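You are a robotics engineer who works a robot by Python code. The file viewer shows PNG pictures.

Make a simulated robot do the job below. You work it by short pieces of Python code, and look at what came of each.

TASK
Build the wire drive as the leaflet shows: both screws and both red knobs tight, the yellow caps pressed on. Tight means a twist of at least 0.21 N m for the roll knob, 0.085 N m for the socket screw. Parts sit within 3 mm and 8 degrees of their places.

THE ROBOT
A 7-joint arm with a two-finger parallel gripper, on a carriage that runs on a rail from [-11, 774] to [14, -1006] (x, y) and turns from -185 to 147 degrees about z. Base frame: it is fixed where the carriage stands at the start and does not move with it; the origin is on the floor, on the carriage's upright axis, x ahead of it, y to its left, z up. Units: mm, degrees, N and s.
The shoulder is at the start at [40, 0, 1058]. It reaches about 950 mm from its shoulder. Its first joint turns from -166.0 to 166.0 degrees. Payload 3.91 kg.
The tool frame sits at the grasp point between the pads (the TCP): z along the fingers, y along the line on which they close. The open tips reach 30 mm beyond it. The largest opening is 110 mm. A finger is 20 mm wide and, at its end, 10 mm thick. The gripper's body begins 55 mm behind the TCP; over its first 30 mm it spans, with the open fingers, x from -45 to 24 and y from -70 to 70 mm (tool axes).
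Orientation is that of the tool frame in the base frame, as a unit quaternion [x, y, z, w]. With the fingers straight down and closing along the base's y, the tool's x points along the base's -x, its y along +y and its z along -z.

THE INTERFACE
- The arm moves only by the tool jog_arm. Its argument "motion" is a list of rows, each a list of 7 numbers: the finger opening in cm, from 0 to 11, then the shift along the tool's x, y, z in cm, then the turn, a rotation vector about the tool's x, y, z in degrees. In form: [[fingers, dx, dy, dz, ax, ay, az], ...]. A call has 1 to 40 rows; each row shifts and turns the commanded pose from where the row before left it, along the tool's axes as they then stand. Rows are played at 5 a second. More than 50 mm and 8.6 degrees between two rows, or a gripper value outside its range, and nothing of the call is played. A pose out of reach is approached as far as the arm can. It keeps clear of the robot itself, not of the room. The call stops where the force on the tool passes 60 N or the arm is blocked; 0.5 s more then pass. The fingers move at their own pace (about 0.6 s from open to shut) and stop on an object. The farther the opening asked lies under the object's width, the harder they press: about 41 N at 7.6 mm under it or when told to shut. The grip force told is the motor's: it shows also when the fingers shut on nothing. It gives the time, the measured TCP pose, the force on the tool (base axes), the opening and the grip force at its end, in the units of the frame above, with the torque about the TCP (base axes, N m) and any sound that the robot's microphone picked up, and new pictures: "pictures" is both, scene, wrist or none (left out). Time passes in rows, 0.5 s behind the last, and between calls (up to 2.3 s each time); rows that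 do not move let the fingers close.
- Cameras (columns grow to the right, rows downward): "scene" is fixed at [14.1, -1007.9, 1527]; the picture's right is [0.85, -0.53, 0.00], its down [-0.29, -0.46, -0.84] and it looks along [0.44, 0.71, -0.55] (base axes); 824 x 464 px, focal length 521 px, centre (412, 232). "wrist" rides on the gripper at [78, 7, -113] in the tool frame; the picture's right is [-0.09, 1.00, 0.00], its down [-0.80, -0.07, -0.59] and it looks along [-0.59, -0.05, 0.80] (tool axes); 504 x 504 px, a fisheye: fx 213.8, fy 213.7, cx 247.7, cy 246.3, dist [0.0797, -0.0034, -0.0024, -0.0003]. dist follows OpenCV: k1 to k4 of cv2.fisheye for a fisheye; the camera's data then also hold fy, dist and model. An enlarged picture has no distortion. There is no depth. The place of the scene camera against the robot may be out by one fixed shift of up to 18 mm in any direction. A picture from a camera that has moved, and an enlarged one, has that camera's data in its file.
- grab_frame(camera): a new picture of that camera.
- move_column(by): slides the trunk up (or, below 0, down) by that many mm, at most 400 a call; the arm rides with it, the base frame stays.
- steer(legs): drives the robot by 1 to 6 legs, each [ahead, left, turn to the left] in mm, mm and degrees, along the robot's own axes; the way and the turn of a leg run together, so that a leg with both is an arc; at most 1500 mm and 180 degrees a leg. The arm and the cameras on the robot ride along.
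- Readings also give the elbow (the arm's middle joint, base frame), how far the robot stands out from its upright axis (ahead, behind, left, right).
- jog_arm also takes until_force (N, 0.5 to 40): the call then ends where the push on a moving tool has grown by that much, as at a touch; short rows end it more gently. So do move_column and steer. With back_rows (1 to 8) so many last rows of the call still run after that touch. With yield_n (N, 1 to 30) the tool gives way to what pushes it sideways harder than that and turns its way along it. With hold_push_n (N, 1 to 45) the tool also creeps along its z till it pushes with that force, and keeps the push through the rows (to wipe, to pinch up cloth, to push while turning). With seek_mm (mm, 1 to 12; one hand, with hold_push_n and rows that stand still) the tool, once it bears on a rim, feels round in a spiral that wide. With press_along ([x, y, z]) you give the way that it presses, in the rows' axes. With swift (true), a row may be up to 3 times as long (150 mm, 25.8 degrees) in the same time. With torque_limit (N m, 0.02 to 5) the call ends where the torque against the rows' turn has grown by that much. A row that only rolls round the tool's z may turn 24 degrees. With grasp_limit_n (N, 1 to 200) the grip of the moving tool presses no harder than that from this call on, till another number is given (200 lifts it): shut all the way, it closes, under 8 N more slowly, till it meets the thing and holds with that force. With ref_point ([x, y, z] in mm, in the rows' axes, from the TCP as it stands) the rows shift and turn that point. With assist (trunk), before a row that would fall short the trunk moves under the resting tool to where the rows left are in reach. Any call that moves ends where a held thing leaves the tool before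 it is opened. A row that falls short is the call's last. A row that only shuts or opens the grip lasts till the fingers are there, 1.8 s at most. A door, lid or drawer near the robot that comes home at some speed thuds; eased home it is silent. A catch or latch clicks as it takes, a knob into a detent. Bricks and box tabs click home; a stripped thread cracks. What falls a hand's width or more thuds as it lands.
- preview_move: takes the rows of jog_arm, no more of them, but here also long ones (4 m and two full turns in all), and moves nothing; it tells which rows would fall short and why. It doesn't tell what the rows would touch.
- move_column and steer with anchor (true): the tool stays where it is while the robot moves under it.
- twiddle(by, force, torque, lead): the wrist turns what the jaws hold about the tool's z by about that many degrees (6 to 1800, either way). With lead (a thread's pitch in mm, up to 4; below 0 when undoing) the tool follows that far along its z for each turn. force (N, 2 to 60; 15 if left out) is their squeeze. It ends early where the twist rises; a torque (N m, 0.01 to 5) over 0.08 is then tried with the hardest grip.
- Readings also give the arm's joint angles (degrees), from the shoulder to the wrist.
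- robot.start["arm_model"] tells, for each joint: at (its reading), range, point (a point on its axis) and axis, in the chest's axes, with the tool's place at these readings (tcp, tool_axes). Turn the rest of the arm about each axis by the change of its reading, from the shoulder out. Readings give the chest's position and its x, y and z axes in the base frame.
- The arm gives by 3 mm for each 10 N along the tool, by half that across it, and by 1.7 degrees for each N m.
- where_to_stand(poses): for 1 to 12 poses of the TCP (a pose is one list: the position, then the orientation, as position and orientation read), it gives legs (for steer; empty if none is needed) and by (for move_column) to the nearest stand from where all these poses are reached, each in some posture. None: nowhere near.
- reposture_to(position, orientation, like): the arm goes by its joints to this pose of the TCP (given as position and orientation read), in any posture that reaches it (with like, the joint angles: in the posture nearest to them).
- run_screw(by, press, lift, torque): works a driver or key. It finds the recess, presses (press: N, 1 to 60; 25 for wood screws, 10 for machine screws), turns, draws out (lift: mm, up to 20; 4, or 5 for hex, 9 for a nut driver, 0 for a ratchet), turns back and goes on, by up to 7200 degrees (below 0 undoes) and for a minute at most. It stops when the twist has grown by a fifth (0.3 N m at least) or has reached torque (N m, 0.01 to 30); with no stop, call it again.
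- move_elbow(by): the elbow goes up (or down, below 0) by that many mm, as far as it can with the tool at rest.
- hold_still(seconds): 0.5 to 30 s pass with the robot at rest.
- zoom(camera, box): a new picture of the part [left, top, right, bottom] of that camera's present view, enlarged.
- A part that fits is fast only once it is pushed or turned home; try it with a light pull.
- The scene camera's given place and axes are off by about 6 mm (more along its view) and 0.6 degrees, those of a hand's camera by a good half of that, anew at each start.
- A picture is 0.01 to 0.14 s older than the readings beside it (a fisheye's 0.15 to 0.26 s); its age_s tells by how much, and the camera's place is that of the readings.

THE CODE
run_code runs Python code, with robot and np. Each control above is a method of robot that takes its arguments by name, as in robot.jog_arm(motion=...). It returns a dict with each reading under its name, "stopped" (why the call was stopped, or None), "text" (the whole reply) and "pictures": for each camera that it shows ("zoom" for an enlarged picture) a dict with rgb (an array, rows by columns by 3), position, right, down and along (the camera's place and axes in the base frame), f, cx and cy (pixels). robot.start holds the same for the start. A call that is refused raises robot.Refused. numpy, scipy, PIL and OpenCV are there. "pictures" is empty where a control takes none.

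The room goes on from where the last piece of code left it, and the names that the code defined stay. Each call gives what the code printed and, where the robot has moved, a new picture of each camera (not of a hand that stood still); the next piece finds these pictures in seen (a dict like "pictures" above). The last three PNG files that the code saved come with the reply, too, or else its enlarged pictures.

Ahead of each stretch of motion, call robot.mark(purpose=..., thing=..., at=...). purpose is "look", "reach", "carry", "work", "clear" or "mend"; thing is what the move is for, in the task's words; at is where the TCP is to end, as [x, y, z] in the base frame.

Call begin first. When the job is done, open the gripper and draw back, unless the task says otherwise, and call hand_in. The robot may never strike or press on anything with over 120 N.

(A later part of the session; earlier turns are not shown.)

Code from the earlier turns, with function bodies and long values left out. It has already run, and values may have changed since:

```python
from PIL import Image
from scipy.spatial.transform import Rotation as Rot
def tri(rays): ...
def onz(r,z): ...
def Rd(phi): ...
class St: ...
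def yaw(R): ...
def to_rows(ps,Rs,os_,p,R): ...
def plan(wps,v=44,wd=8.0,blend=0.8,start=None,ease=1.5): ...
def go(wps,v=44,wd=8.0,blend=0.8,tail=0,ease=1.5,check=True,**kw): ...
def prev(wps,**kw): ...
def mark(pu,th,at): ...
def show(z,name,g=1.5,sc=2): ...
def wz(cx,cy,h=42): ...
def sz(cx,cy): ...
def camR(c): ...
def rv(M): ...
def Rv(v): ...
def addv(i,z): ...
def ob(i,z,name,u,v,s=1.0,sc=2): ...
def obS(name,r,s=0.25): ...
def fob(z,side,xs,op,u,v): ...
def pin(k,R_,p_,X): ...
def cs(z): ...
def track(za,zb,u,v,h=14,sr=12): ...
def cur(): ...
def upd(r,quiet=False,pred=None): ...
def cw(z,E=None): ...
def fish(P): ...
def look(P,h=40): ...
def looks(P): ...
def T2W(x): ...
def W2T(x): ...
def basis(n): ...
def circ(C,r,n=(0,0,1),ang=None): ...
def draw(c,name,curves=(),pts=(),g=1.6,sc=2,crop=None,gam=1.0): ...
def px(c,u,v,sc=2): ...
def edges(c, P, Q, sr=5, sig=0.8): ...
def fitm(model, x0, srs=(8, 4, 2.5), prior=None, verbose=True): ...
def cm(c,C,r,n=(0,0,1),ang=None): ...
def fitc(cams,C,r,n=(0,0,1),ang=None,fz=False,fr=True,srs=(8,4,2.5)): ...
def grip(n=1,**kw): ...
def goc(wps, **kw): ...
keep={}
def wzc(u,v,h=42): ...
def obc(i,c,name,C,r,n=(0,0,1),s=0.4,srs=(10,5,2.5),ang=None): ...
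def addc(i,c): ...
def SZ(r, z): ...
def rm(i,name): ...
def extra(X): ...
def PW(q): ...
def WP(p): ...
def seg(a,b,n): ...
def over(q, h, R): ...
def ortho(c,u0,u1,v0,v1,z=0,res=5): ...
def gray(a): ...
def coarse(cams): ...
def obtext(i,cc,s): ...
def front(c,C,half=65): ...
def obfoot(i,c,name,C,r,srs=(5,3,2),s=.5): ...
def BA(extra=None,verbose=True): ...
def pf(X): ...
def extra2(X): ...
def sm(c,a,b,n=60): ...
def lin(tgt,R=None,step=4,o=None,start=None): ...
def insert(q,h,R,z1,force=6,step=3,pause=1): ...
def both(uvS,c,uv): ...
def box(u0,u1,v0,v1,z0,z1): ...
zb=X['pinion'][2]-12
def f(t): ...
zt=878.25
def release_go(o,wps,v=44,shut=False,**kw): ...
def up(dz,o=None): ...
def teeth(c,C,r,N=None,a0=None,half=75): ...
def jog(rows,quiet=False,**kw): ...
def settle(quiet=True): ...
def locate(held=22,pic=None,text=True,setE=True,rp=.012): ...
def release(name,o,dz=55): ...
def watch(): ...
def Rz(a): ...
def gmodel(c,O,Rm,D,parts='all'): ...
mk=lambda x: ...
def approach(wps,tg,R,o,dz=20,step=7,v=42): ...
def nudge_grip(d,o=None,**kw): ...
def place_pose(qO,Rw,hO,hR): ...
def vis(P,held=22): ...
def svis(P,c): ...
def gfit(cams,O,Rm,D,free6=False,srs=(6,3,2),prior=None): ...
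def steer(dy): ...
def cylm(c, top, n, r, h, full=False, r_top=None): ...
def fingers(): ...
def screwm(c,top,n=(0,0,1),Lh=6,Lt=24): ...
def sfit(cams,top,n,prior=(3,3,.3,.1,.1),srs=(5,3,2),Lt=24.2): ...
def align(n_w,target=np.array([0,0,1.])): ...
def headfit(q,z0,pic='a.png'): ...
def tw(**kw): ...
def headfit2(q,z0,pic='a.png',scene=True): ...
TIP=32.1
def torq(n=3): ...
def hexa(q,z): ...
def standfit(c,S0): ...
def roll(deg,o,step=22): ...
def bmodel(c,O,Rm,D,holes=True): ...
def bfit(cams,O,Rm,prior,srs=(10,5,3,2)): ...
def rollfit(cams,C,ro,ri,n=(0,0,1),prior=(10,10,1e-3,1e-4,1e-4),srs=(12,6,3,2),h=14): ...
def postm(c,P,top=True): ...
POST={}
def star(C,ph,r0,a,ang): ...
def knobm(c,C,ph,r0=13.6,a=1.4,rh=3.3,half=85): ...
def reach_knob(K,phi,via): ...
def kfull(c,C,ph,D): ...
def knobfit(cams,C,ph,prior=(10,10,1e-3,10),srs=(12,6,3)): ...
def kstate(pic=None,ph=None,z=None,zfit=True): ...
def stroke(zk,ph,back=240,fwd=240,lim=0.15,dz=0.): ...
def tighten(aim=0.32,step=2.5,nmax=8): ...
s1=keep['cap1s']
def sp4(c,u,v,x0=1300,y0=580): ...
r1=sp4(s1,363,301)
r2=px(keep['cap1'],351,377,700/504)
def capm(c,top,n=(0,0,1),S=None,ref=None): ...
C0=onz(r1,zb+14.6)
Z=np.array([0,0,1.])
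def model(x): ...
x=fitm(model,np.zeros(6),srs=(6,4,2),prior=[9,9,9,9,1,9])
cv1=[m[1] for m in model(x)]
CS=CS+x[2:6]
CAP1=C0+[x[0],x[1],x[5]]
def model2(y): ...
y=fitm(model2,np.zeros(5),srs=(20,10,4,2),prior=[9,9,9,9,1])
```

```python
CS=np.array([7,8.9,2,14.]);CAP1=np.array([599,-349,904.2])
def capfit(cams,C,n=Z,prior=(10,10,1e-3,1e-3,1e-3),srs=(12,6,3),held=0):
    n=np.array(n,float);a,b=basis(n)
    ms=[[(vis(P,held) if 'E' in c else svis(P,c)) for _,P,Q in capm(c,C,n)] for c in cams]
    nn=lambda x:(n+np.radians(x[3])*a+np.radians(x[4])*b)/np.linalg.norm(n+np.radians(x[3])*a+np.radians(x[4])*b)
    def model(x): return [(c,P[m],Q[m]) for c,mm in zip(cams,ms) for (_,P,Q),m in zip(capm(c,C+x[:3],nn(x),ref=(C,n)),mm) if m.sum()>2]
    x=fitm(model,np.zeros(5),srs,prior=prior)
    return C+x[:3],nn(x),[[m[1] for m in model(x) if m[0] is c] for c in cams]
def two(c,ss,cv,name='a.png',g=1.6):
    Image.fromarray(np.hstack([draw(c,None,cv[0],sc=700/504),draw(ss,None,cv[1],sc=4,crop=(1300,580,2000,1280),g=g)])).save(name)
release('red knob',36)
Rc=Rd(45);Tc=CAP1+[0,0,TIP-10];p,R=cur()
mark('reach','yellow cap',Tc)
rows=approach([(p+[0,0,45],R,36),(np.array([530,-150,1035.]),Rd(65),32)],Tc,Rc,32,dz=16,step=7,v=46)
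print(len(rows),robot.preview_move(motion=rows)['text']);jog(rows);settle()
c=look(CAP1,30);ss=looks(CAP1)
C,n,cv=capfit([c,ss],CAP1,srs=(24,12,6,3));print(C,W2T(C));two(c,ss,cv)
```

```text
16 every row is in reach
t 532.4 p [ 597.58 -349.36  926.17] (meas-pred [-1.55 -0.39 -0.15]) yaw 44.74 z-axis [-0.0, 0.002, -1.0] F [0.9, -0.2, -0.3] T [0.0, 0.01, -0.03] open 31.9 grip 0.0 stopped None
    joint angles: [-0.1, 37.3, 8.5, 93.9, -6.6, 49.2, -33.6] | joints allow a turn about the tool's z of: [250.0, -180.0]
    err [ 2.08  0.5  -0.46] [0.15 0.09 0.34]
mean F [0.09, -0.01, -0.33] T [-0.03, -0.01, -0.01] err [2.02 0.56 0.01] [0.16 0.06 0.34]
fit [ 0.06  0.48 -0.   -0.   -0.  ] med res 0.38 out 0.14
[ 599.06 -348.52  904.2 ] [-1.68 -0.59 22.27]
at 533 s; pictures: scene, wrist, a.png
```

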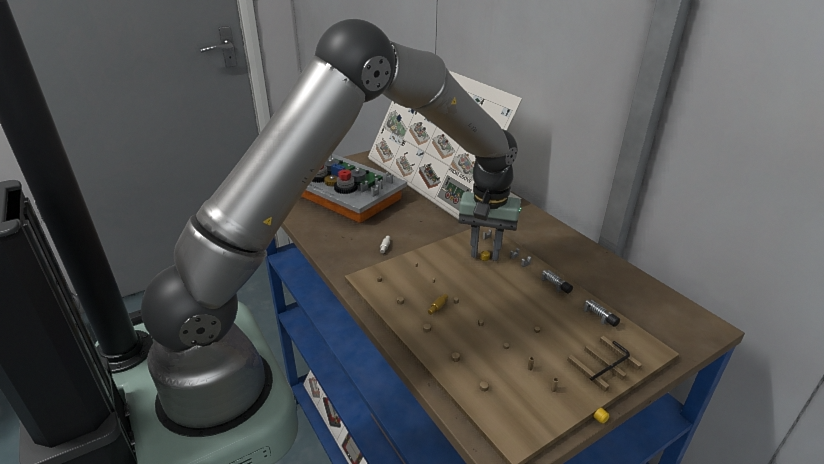

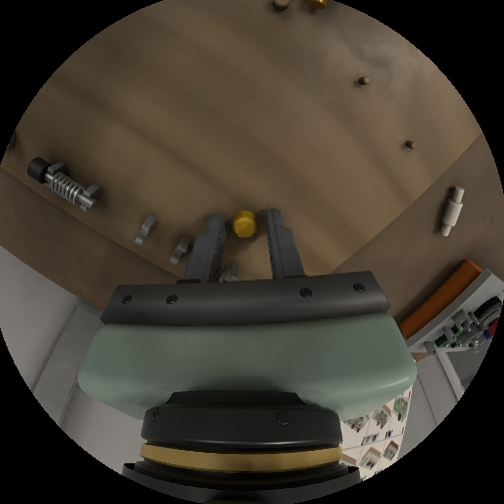

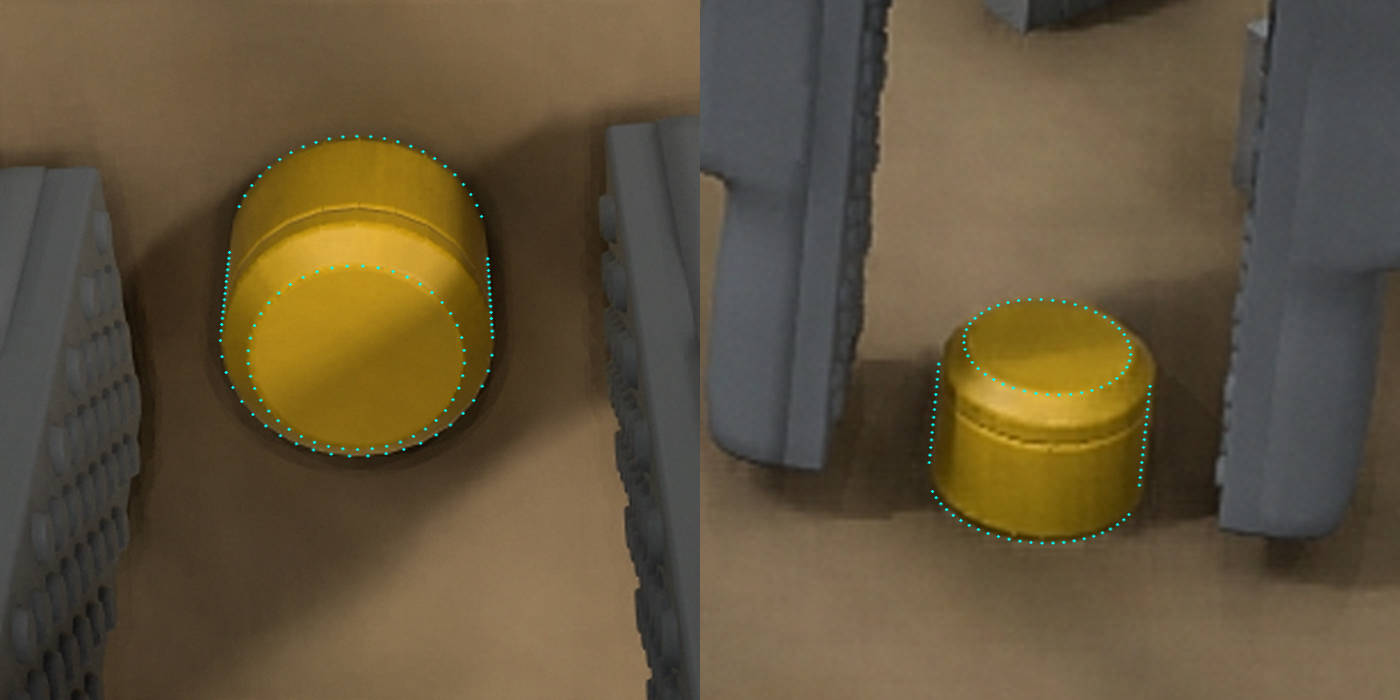

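```python
keep['white4']=look(np.array([452,-190,886.]),36);keep['spr1d']=look(np.array([660,-482,904.]),45)
nudge_grip(W2T(C)-[0,-.14,22.1]);settle()
c=look(T2W([0,0,25]),30);ss=looks(C)
C2,n,cv=capfit([c,ss],C,prior=(10,10,.3,1,1));hc=W2T(C2-n*14);print(hc,n);two(c,ss,cv);keep['caphold']=c
```

```text
t 534.0 p [ 599.37 -348.23  926.74] (meas-pred [0.64 0.38 0.7 ]) yaw 44.75 z-axis [-0.001, 0.003, -1.0] F [0.3, 1.2, -1.1] T [0.0, 0.01, 0.01] open 16.3 grip 41.1 stopped None
    mean force: [-0.03, -0.15, 0.22] | joint angles: [-0.3, 37.6, 8.5, 93.4, -6.6, 49.5, -33.5] | joints allow a turn about the tool's z of: [250.0, -180.0]
    err [2.72 0.95 0.56] [0.2  0.13 0.35]
mean F [0.49, -0.04, -0.2] T [0.03, 0.03, 0.0] err [2.72 0.94 0.56] [0.2  0.13 0.35]
fit [ 0.65  0.38 -0.22 -0.35 -0.14] med res 0.28 out 0.11
[-0.18 -0.28 36.92] [-0.01 -0.    1.  ]
at 535 s; pictures: scene, wrist, a.png
```

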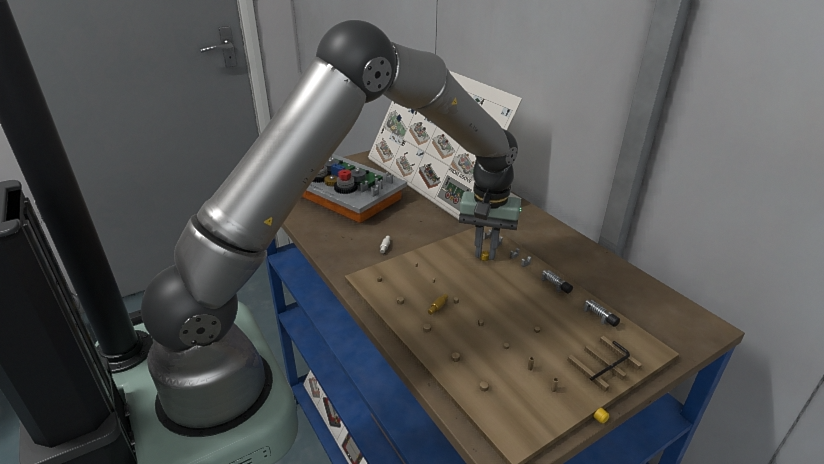

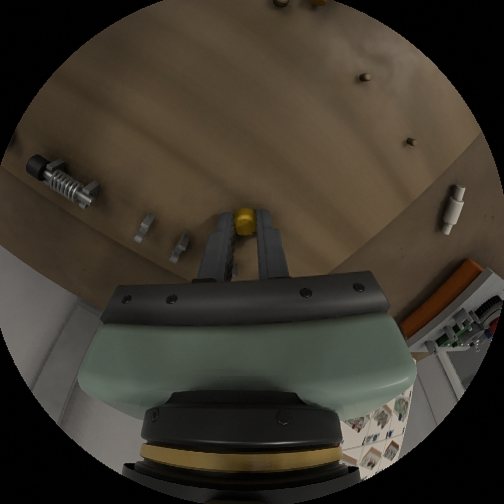

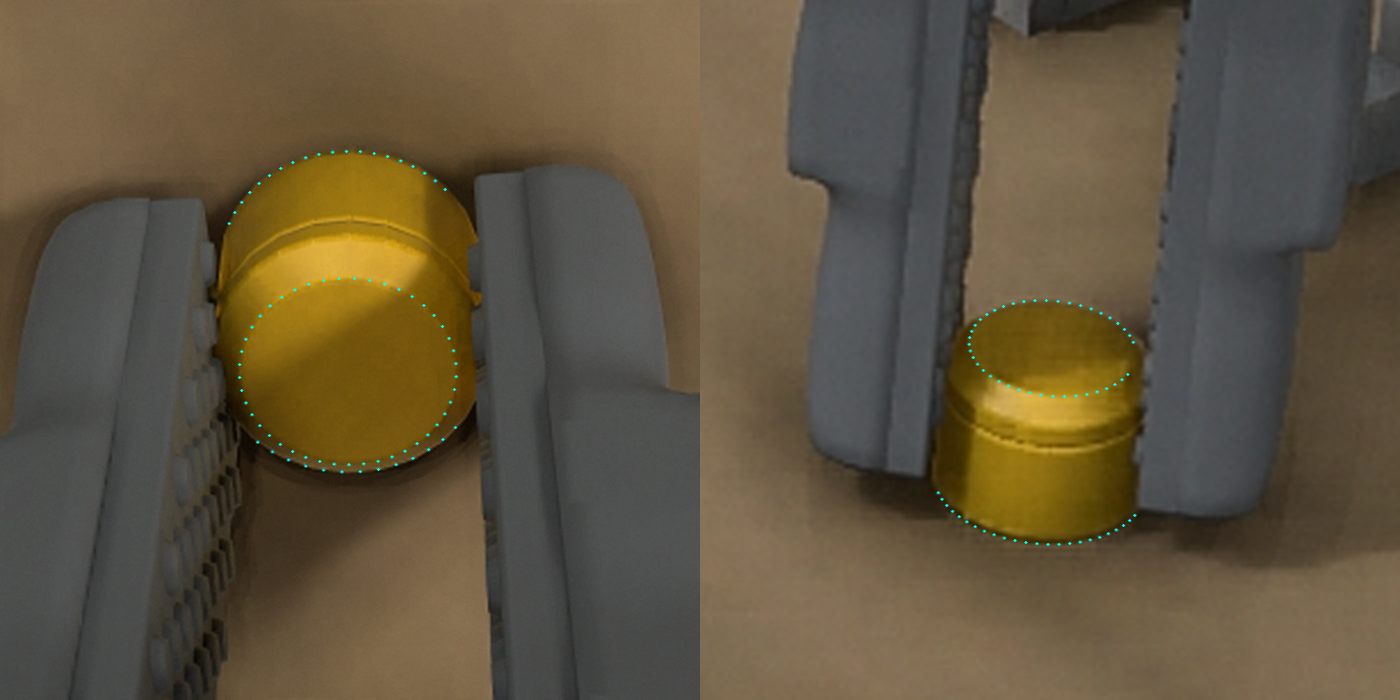

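```python
qP=np.array(POST['L'][:2]);print(qP);hc=np.array([0.05,-.22,36.5])
tg=over(list(qP)+[39.5],hc,Rc);p,R=cur()
mark('carry','yellow cap',over(list(qP)+[26],hc,Rc))
rows=approach([(p+[0,0,55],R,0),(np.array([535,-150,1040.]),Rc,0)],tg,Rc,0,dz=14,step=7,v=46)
print(len(rows),robot.preview_move(motion=rows)['text']);jog(rows);settle()
locate(held=11,pic='b.png')
c=look(T2W([0,0,30]),30);ss=looks(T2W([0,0,35]))
C2,n,cv=capfit([c,ss],T2W(hc-[0,0,14]),prior=(10,10,.5,1,1));print(W2T(C2-n*14),WP(C2-n*14),n)
cv[0].append(circ(PW(list(qP)+[26]),5));cv[1].append(circ(PW(list(qP)+[26]),5));two(c,ss,cv)
keep['crL1']=look(PW([-103,20,12]),42);keep['crL2']=look(PW([-102,68,12]),42)
```

```text
[-44.75  40.93]
17 every row is in reach
t 538.4 p [ 463.86  102.79 1002.53] (meas-pred [-0.9   0.49 -1.27]) yaw 45.06 z-axis [0.001, -0.0, -1.0] F [0.2, 0.2, 0.2] T [0.01, 0.03, -0.04] open 16.3 grip 41.2 stopped None
    joint angles: [-44.1, 48.8, 13.5, 60.1, -10.7, 72.2, 11.2] | joints allow a turn about the tool's z of: [180.0, -200.0]
    err [-0.84  0.31  1.04] [0.18 0.08 0.41]
mean F [0.09, -0.47, -0.1] T [0.01, 0.02, -0.01] err [-0.86  0.21  0.98] [0.18 0.09 0.42]
locate [-0.04 -0.7  -0.92  0.02  0.01  0.03] ncc 0.98 med [(0, 0.16), (1, 0.18), (2, 0.93), (3, 1.49), (5, 0.52), (6, 0.54), (7, 0.1)]
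fit [-0.12  0.03 -0.03 -0.22  0.36] med res 0.34 out 0.06
[ 0.15 -0.21 36.53] [-44.75  39.89  37.27] [-0.    0.01  1.  ]
at 539 s; pictures: scene, wrist, b.png, a.png
```

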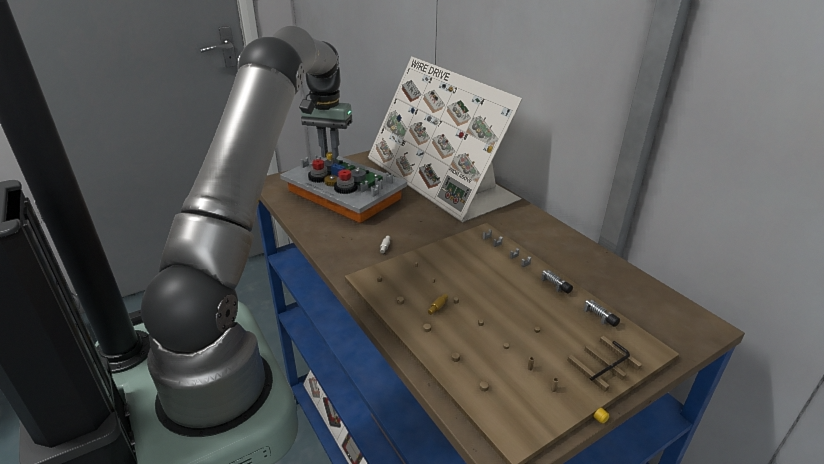

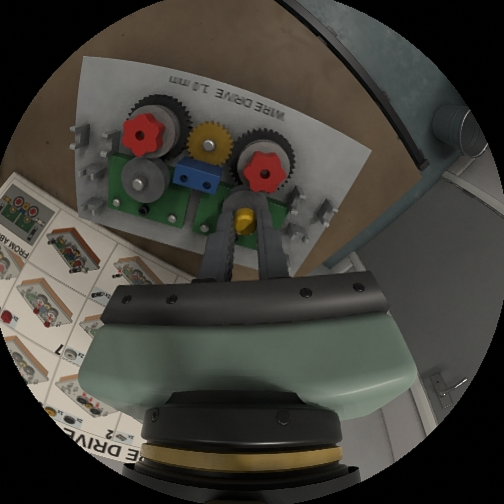

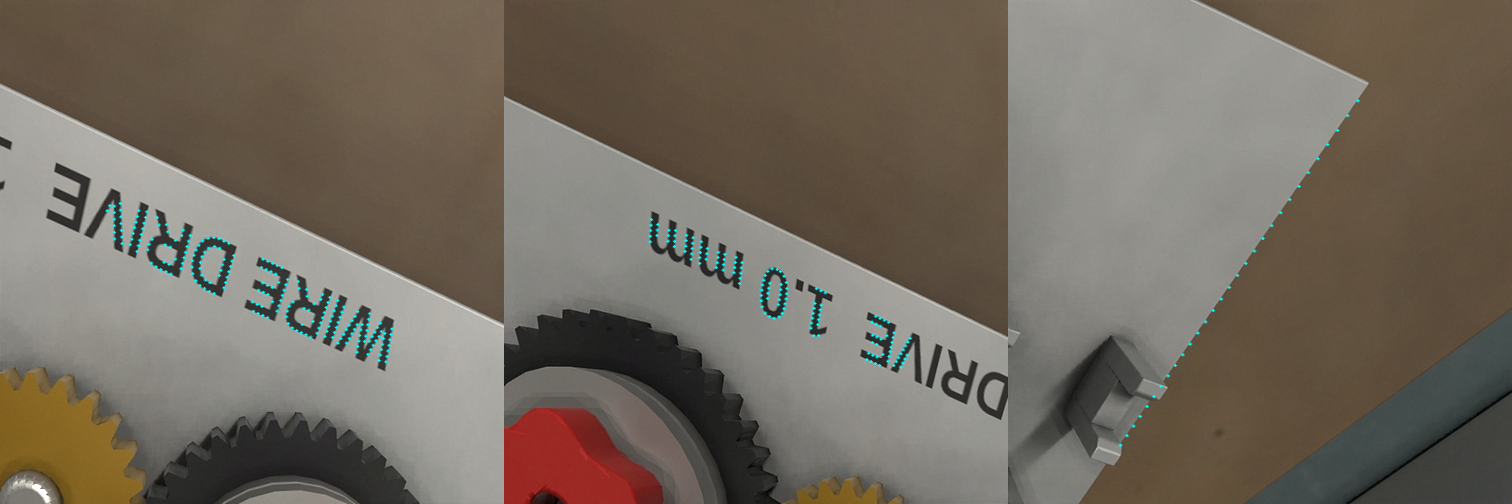

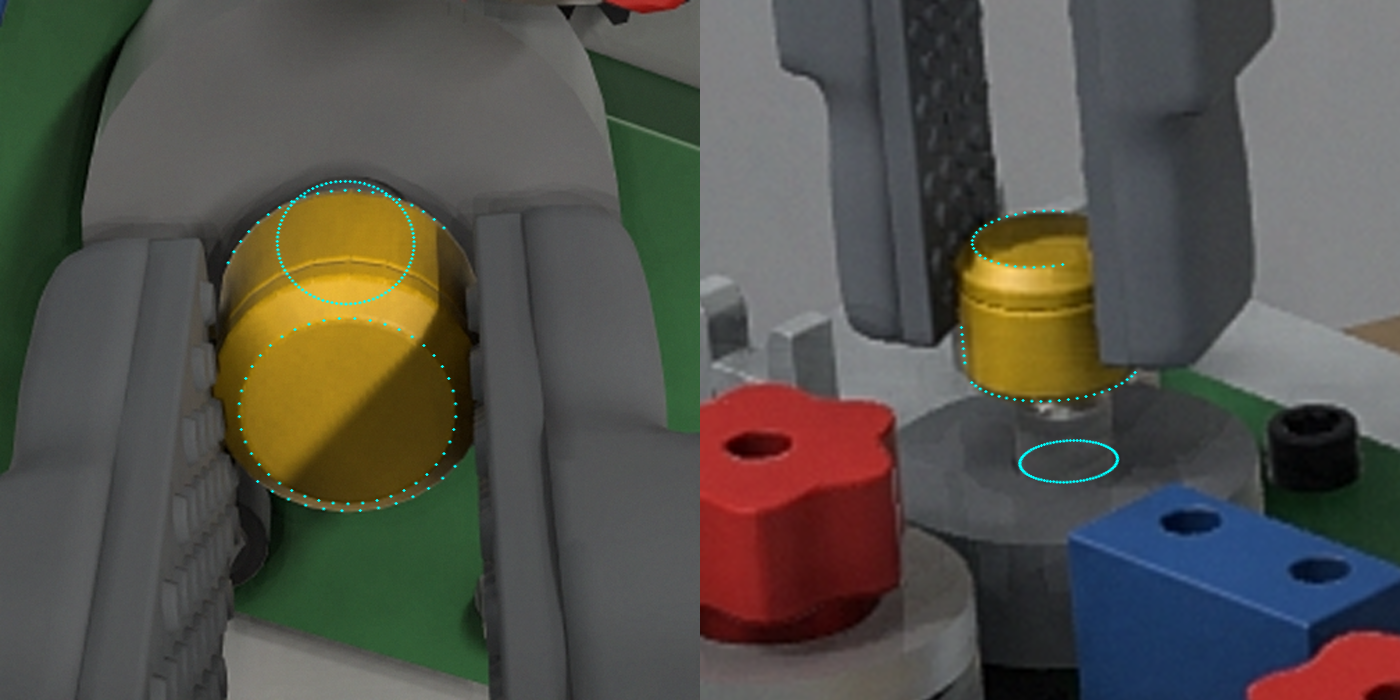

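```python
hc=np.array([0.12,-.21,36.5])
r=insert(qP+[-.1,0],hc,Rc,25.5,force=7,step=1.5);settle()
def capstate(q,z0,name='a.png'):
    c=look(PW([q[0],q[1],z0-5]),30);ss=looks(PW([q[0],q[1],z0-5]))
    C0=PW([q[0],q[1],z0]);Cs,_,cvs=capfit([ss],C0+OFS,prior=(.05,.05,10,1e-3,1e-3),srs=(8,4,2))
    Cw,_,cvw=capfit([c],C0+[0,0,Cs[2]-C0[2]-OFS[2]],prior=(10,10,1e-3,1e-3,1e-3),srs=(24,12,6,3))
    print('cap top z (scene) %.2f'%(WP(Cs)[2]),'wrist',WP(Cw),'tool',W2T(Cw));two(c,ss,[cvw[0],cvs[0]],name)
OFS=np.array([-.45,.25,0])
capstate(qP,WP(T2W(hc))[2]+14)
```

```text
t 541.2 p [464.58 102.74 990.39] (meas-pred [-0.24  0.49  1.28]) yaw 45.03 z-axis [0.001, 0.001, -1.0] F [0.3, 1.5, 2.8] T [0.01, 0.01, 0.01] open 16.3 grip 41.4 stopped None
    joint angles: [-44.0, 49.3, 13.4, 60.9, -10.7, 70.8, 11.2] | joints allow a turn about the tool's z of: [180.0, -200.0] | heard: snap
    err [-1.13  0.06  1.39] [0.28 0.04 0.48]
held at [-45.18  40.96  26.19]
mean F [0.12, 0.59, 2.85] T [0.04, -0.01, 0.03] err [-1.09  0.11  1.39] [0.27 0.05 0.48]
fit [ 0.37 -0.   -0.5   0.    0.  ] med res 0.20 out 0.08
fit [ 0.    0.77 -0.   -0.   -0.  ] med res 0.42 out 0.03
cap top z (scene) 40.05 wrist [-45.47  41.2   40.05] tool [-0.16 -0.19 23.  ]
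at 542 s; pictures: scene, wrist, a.png
```

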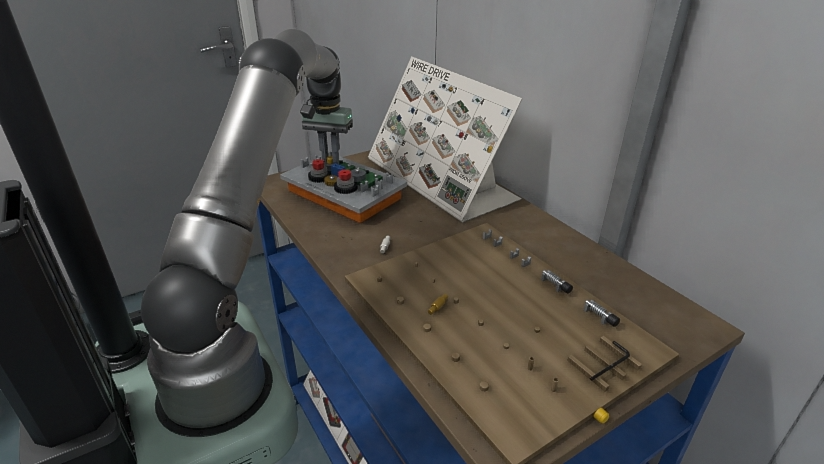

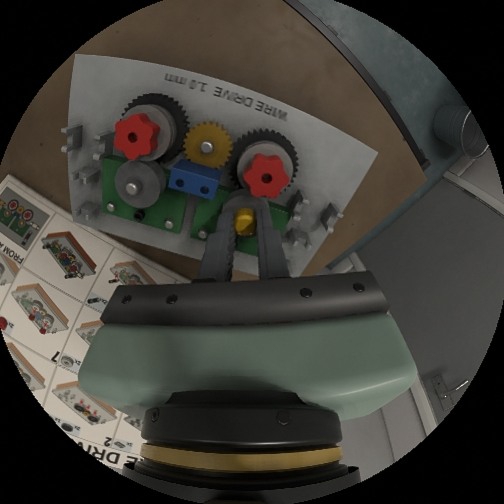

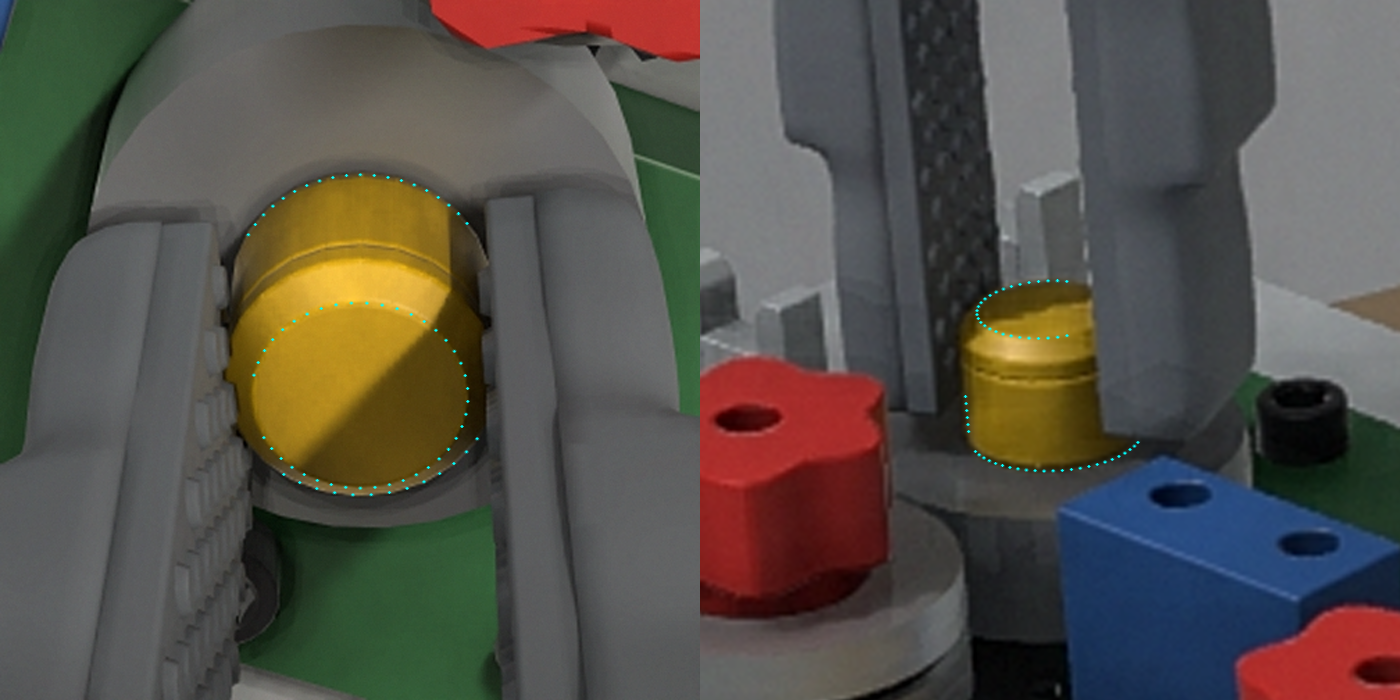

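```python
mark('work','yellow cap',cur()[0])
z0=cur()[0][2]
jog([[0,0,0,.15,0,0,0]]*2+[[0]*7]*2)
jog([[0,0,0,-.17,0,0,0]]*3+[[0]*7]*2)
capstate(qP,40.)
```

```text
t 542.6 p [464.49 102.97 991.  ] (meas-pred [-0.05  0.06  3.24]) yaw 45.03 z-axis [0.002, 0.002, -1.0] F [0.5, -0.4, 8.1] T [0.0, 0.02, -0.03] open 16.3 grip 41.0 stopped None
    mean force: [0.13, -0.45, 8.06] | joint angles: [-44.1, 49.3, 13.4, 60.9, -10.7, 70.8, 11.2] | joints allow a turn about the tool's z of: [180.0, -200.0]
    err [-1.12  0.08  4.41] [0.29 0.02 0.48]
t 543.7 p [464.54 103.04 991.01] (meas-pred [ 0.06  0.08 -5.09]) yaw 45.03 z-axis [-0.0, 0.0, -1.0] F [0.6, 0.3, -2.5] T [0.0, 0.03, -0.05] open 16.3 grip 41.0 stopped None
    mean force: [0.1, 0.12, -1.61] | joint angles: [-44.1, 49.3, 13.4, 60.8, -10.7, 71.0, 11.2] | joints allow a turn about the tool's z of: [180.0, -200.0]
    err [-1.06  0.13 -0.68] [0.21 0.12 0.48]
fit [ 0.31 -0.    0.05  0.    0.  ] med res 0.17 out 0.06
fit [ 0.11  1.04  0.   -0.   -0.  ] med res 0.41 out 0.09
cap top z (scene) 40.05 wrist [-45.68  41.4   40.05] tool [-0.37 -0.17 23.26]
at 544 s; pictures: scene, wrist, a.png
```

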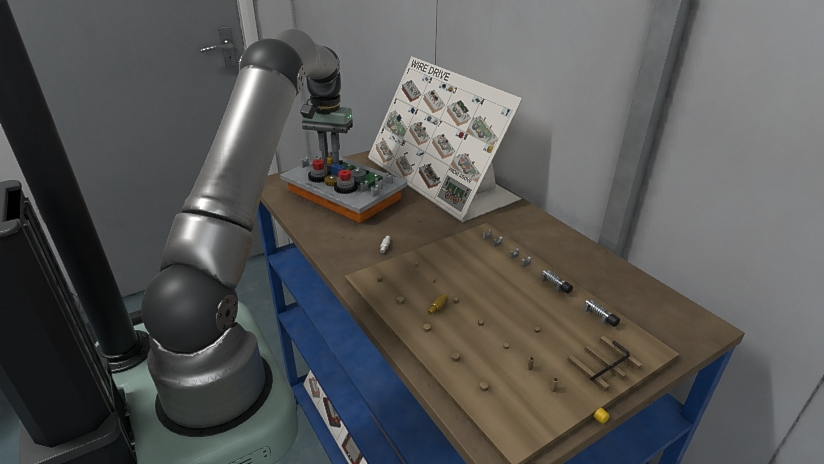

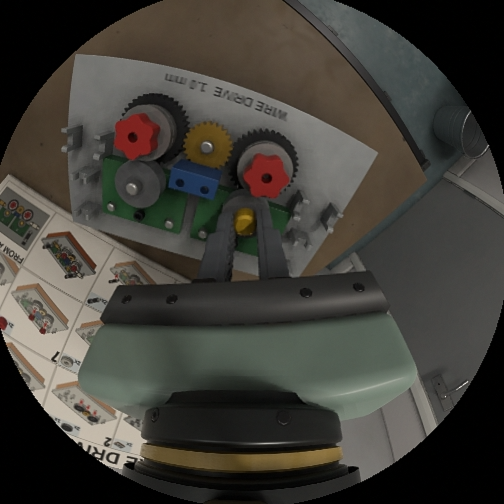

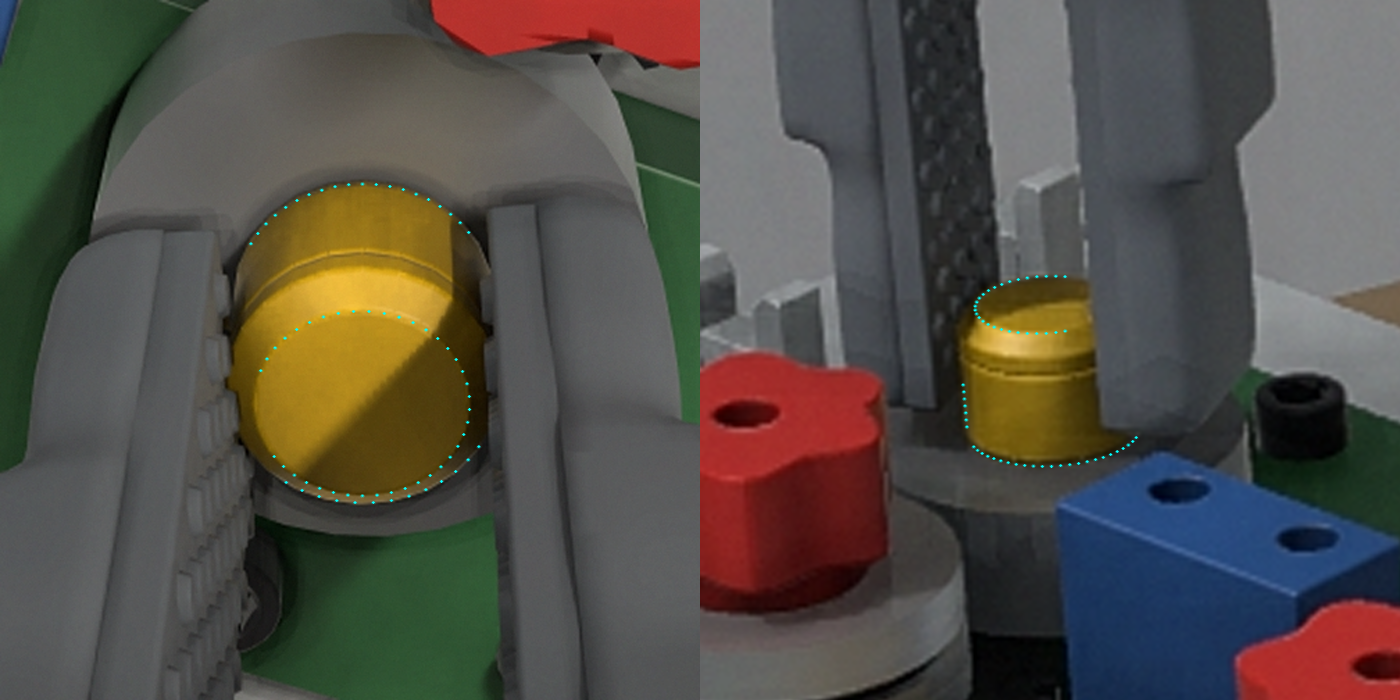

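```python
locate(held=11)
keep['crL3']=look(PW([-103,20,12]),42);keep['crL4']=look(PW([-102,68,12]),42)
s2=keep['cap2s']
ra=sp4(s2,1156-700,441)
T0=onz(ra,zt+8.9);print(T0)
n0=np.array([0,-1.,0])
def capL(c,T,n,ref):
    out=capm(c,T,n,ref=ref);return out
def mk(x): a=np.radians(x[3]);return T0+x[:3],np.array([np.sin(a),-np.cos(a),0])
def model(x):
    T,n=mk(x);return capm(s2,T,n,ref=(T0,n0))
x=fitm(model,np.zeros(4),srs=(10,6,3,2),prior=[9,9,.05,30]);T2,n2=mk(x);print(T2,n2)
be=[onz(sp4(s2,u-700,v),zb) for u,v in[(700,385),(1020,166),(1300,0)]];te=[onz(sp4(s2,u-700,v),zt) for u,v in[(1030,690),(1400,440)]];print(be,te)
ims=[draw(s2,None,[m[1] for m in model(x)],sc=4,crop=(1300,580,2000,1280))]
for k in('cap2','cap2b'): ims.append(draw(keep[k],None,[m[1] for m in capm(keep[k],T2,n2)]+[seg(be[0],be[2],60)[0],seg(te[0],te[1],50)[0]],sc=700/504)[:,50:650])
Image.fromarray(np.hstack(ims)).save('a.png')
```

```text
locate [-0.04 -0.92 -0.34  0.02  0.01  0.03] ncc 0.99 med [(0, 0.16), (1, 0.15), (2, 1.16), (3, 1.59), (5, 0.77), (6, 0.52), (7, 0.17)]
[ 506.02 -743.98  887.15]
fit [ 0.04 -0.14 -0.    2.13] med res 0.14 out 0.00
[ 506.07 -744.12  887.15] [ 0.04 -1.    0.  ]
[array([ 483.53, -728.54,  890.23]), array([ 512.08, -727.46,  890.23]), array([ 536.39, -727.81,  890.23])] [array([ 492.88, -748.4 ,  878.25]), array([ 525.64, -747.83,  878.25])]
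at 544 s; pictures: a.png
```

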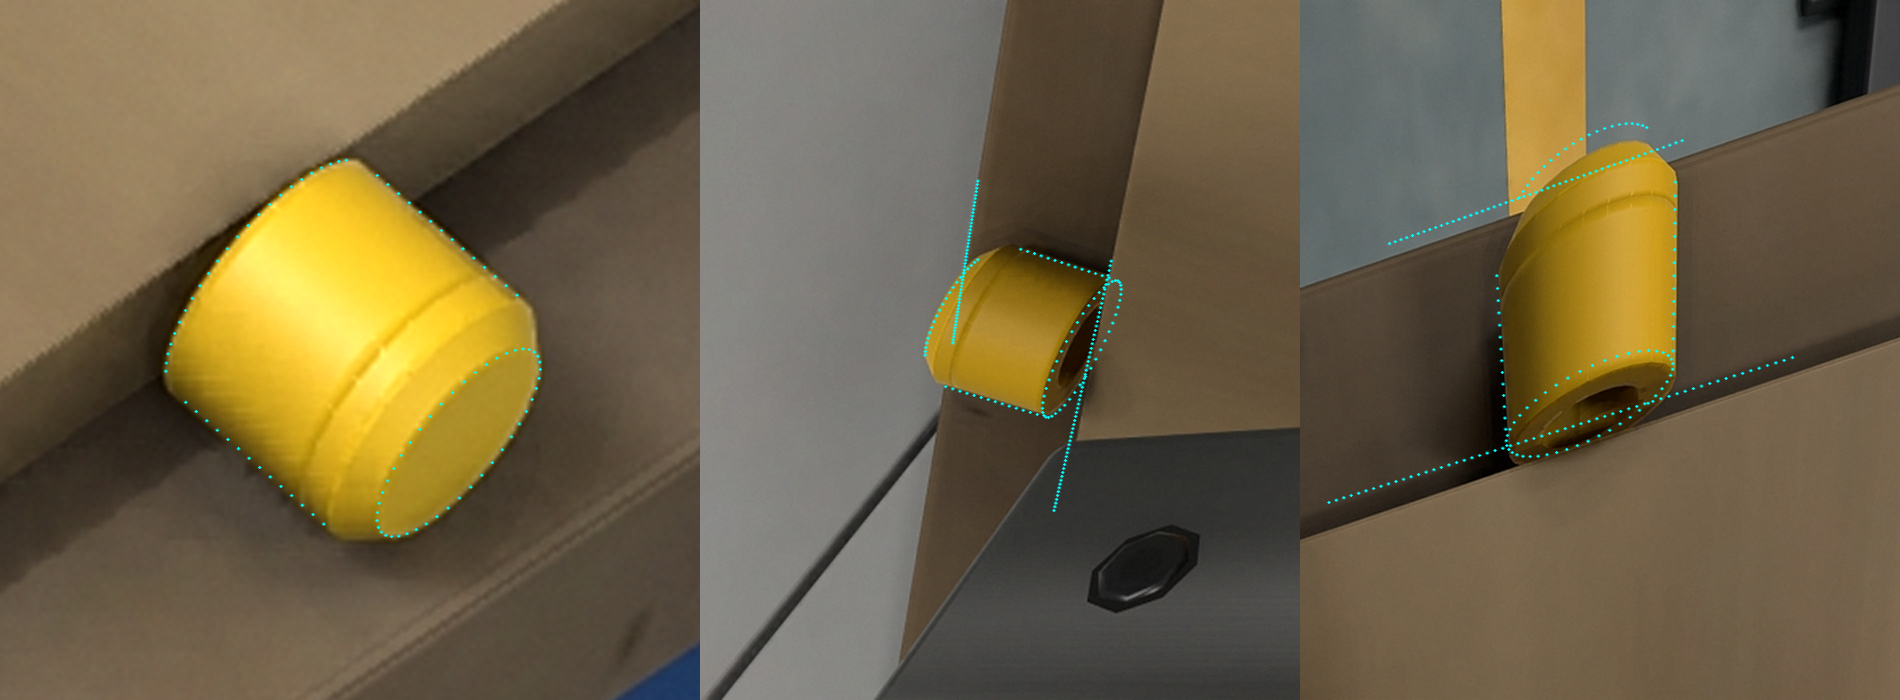

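```python
def pickpose(T,n,al,sT,wT):
    a=np.radians(al);z=np.sin(a)*(-n)-np.cos(a)*Z;x=np.cos(a)*(-n)+np.sin(a)*Z;R=np.c_[x,np.cross(z,x),z]
    tip=T-n*sT+Z*wT;return tip-R@np.array([0,-.14,TIP]),R
p,R=cur()
for al in(55,60,65,70,75,80):
    tp,Rp=pickpose(T2,n2,al,9,2.5)
    wps=[(p+[0,0,45],R,28),(np.array([500,-350,1060.]),Rd(-40),30),(np.array([505,-740,1020.]),pickpose(T2,n2,al*.6,9,2)[1],30),(tp-Rp[:,2]*40+[0,0,10],Rp,30),(tp,Rp,30)]
    rows,_=plan(wps,v=46,ease=2)
    r=robot.preview_move(motion=rows[:40]);print(al,len(rows),tp,r['text'])
    q=Rot.from_matrix(Rp).as_quat();print('   ',robot.where_to_stand(poses=[list(map(float,np.r_[tp,q]))])['text'])
for j in robot.start['arm_model'].items() if isinstance(robot.start['arm_model'],dict) else robot.start['arm_model']: print(j)
```

```text
55 26 [ 506.85 -761.4   908.06] every row is in reach
    legs: [[2.7, -155.6, 0.0]]
by: 0.0
60 27 [ 506.9 -762.9  905.7] every row is in reach
    legs: [[2.7, -155.6, 0.0]]
by: 0.0
65 27 [ 506.95 -764.2   903.22] would fall short: row 25 (row 25: joint 6 at its end (1 is at the shoulder); short by 8.0 mm and 2.0 degrees; another posture of the arm reaches the last pose; with assist the robot looks for a place from which the rows are in reach)
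    legs: [[3.5, -209.1, 0.0]]
by: 0.0
70 27 [ 506.99 -765.27  900.63] would fall short: row 25 (row 25: joint 6 at its end (1 is at the shoulder); short by 26.0 mm and 7.0 degrees; another posture of the arm reaches the last pose; with assist the robot looks for a place from which the rows are in reach)
    legs: [[3.5, -209.1, 0.0]]
by: 0.0
75 27 [ 507.02 -766.11  897.96] would fall short: row 24, 25 (row 24: joint 6 at its end (1 is at the shoulder); short by 8.0 mm and 2.0 degrees; no clear posture reaches the last pose from here; it does with the tool turned by [-11.0, -3.0, -10.0] degrees about the base axes; with assist the robot looks for a place from which the rows are in reach)
    legs: [[3.5, -209.1, 0.0]]
by: 0.0
80 28 [ 507.05 -766.72  895.22] would fall short: row 25, 26 (row 25: joint 6 at its end (1 is at the shoulder); short by 25.0 mm and 6.0 degrees; no clear posture reaches the last pose from here; it does with the tool turned by [0.0, -5.0, -30.0] degrees about the base axes; with assist the robot looks for a place from which the rows are in reach)
    legs: [[3.5, -210.2, 0.0]]
by: 0.0
('at', [103.42, 4.43, 29.63, 91.84, -2.2, 84.3, -73.64])
('range', [[-164.0, 164.0], [-84.0, 118.0], [-147.0, 147.0], [2.0, 147.0], [-164.0, 164.0], [-115.0, 115.0], [-172.0, 172.0]])
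('point', [[40.0, 0.0, -160.0], [40.0, 0.0, 0.0], [38.0, -8.6, 113.7], [43.8, -64.8, 376.3], [75.7, -178.8, 402.5], [144.3, -412.5, 378.2], [144.3, -412.5, 308.2]])
('axis', [[0.0, 0.0, -1.0], [0.9727, -0.2321, 0.0], [-0.0179, -0.0752, 0.997], [0.9599, 0.2776, 0.0382], [0.2801, -0.9548, -0.0991], [0.9596, 0.2815, 0.0], [0.0, -0.0002, -1.0]])
('slides', [False, False, False, False, False, False, False])
('tcp', [144.3, -412.5, 173.2])
('tool_axes', [[-1.0, 0.0001, 0.0], [0.0001, 1.0, -0.0002], [0.0, -0.0002, -1.0]])
at 544 s; pictures: scene, wrist
```

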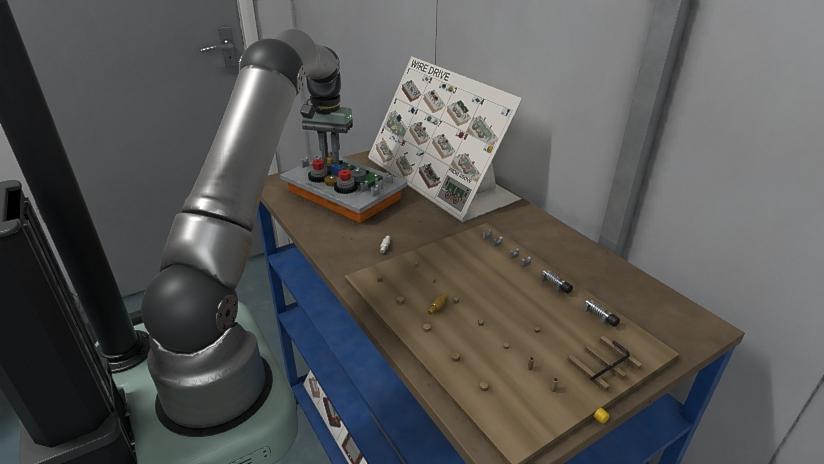

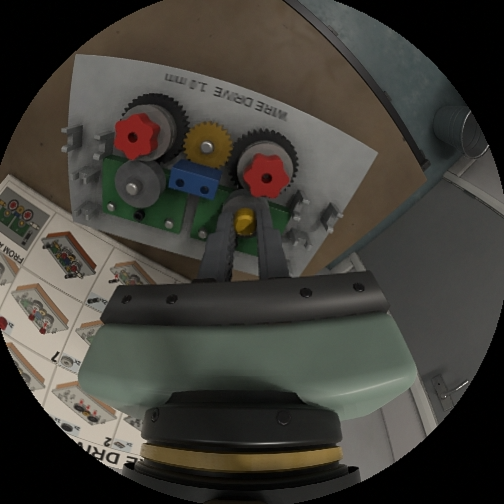

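```python
AL=58;tp,Rp=pickpose(T2,n2,AL,8.0,1.0)
release('yellow cap',27)
p,R=cur();mark('reach','yellow cap',tp)
t1=tp+[0,-1.5,4.5];t0=tp+[0,-4,22]
wps=[(p+[0,0,45],R,27),(np.array([500,-330,1060.]),Rd(-30),30),(np.array([505,-700,1030.]),pickpose(T2,n2,AL*.6,9,2)[1],32),(tp+[0,-6,55],Rp,32),(t0,Rp,32)]
rows,_=plan(wps,v=46,ease=2);rows+=lin(t1,Rp,6,o=32,start=(t0,Rp))
pr=robot.preview_move(motion=rows)['text'];print(len(rows),pr)
assert 'every row' in pr
jog(rows);settle()
c=look(T2-n2*7,30);ss=looks(T2-n2*7)
two(c,ss,[[m[1] for m in capm(c,T2,n2)],[m[1] for m in capm(ss,T2,n2)]]);print(W2T(T2))
```

```text
28 every row is in reach
t 550.4 p [ 505.69 -763.52  912.52] (meas-pred [-1.23  1.3   2.86]) yaw -88.02 z-axis [-0.03, 0.844, -0.535] F [0.3, 0.0, 0.4] T [0.0, -0.01, 0.01] open 31.5 grip 0.0 stopped None
    joint angles: [44.4, 69.5, -9.8, 48.9, 41.8, 111.3, 33.0] | joints allow a turn about the tool's z of: [140.0, -240.0]
    err [ 5.45  1.12 -0.36] [-0.19  0.22  0.38]
mean F [-0.36, 0.31, -0.56] T [0.01, -0.02, 0.03] err [ 5.5   1.06 -0.67] [-0.19  0.22  0.37]
[-10.86   1.05  29.87]
at 551 s; pictures: scene, wrist, a.png
```

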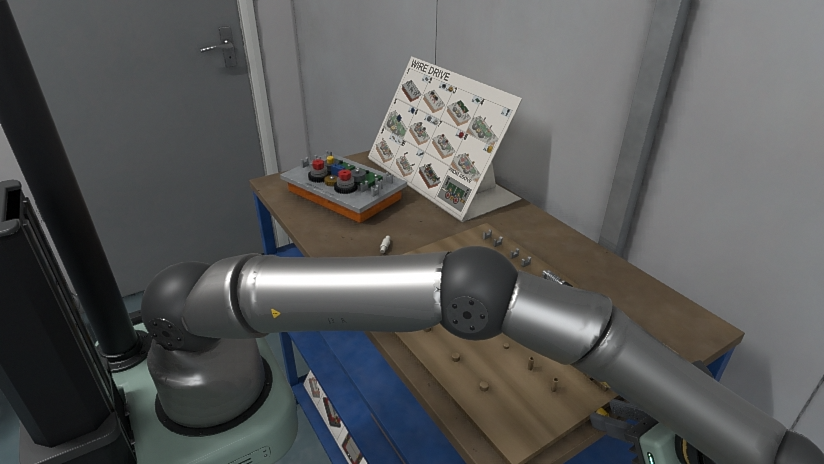

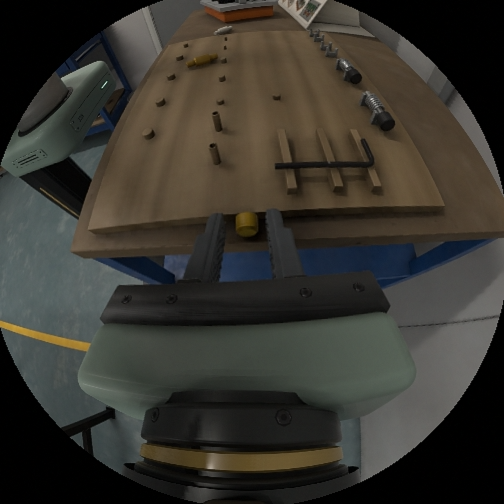

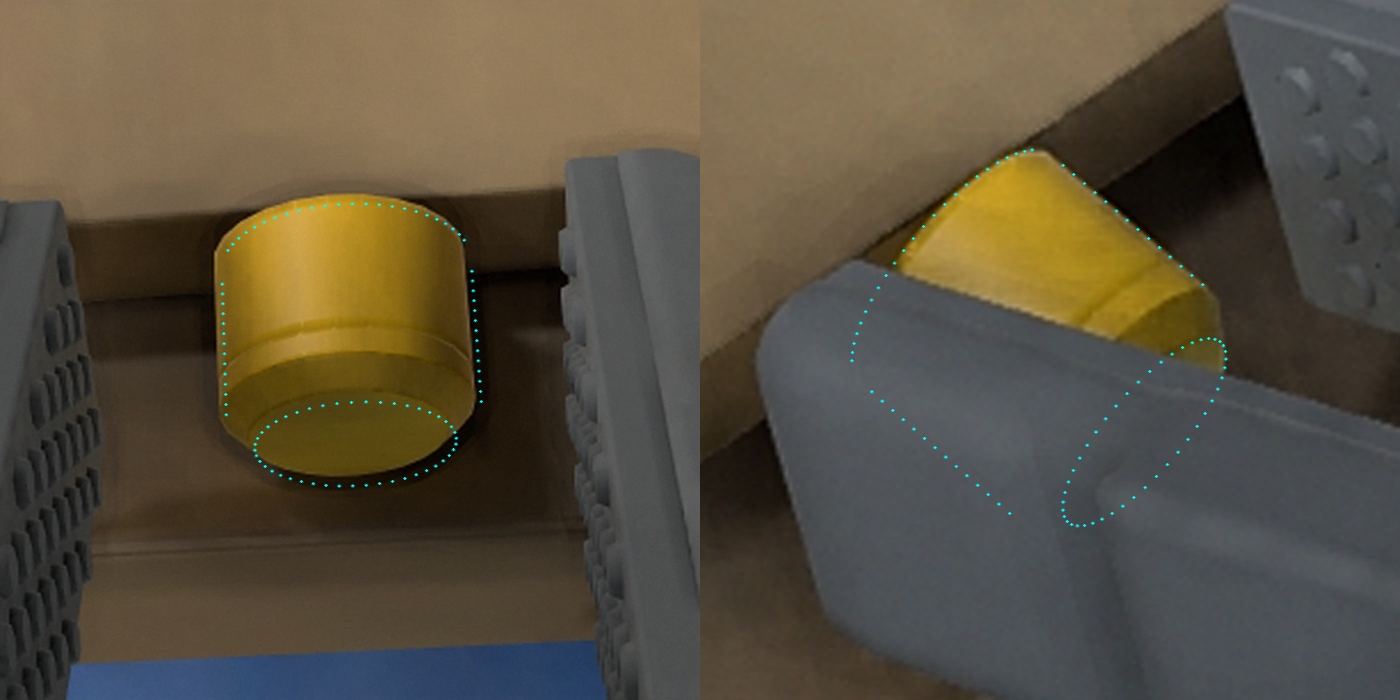

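```python
Cw,nw,cvw=capfit([c],T2,n2,prior=(10,10,1e-3,3,3),srs=(16,8,4,2));print(Cw-T2,nw)
```

```text
fit [-0.4   0.76  0.    0.71 -0.56] med res 0.24 out 0.01
[-0.4   0.76  0.  ] [ 0.05 -1.   -0.01]
at 551 s; pictures: none, as the robot has not moved
```

```python
draw(ss,'a.png',fingers(),sc=3,g=2.2,crop=(700,250,2400,1392))
cc=look(T2W([0,0,25]),45);draw(cc,'b.png',fingers(),sc=2.5,g=2)
```

```text
at 551 s; pictures: a.png, b.png
```

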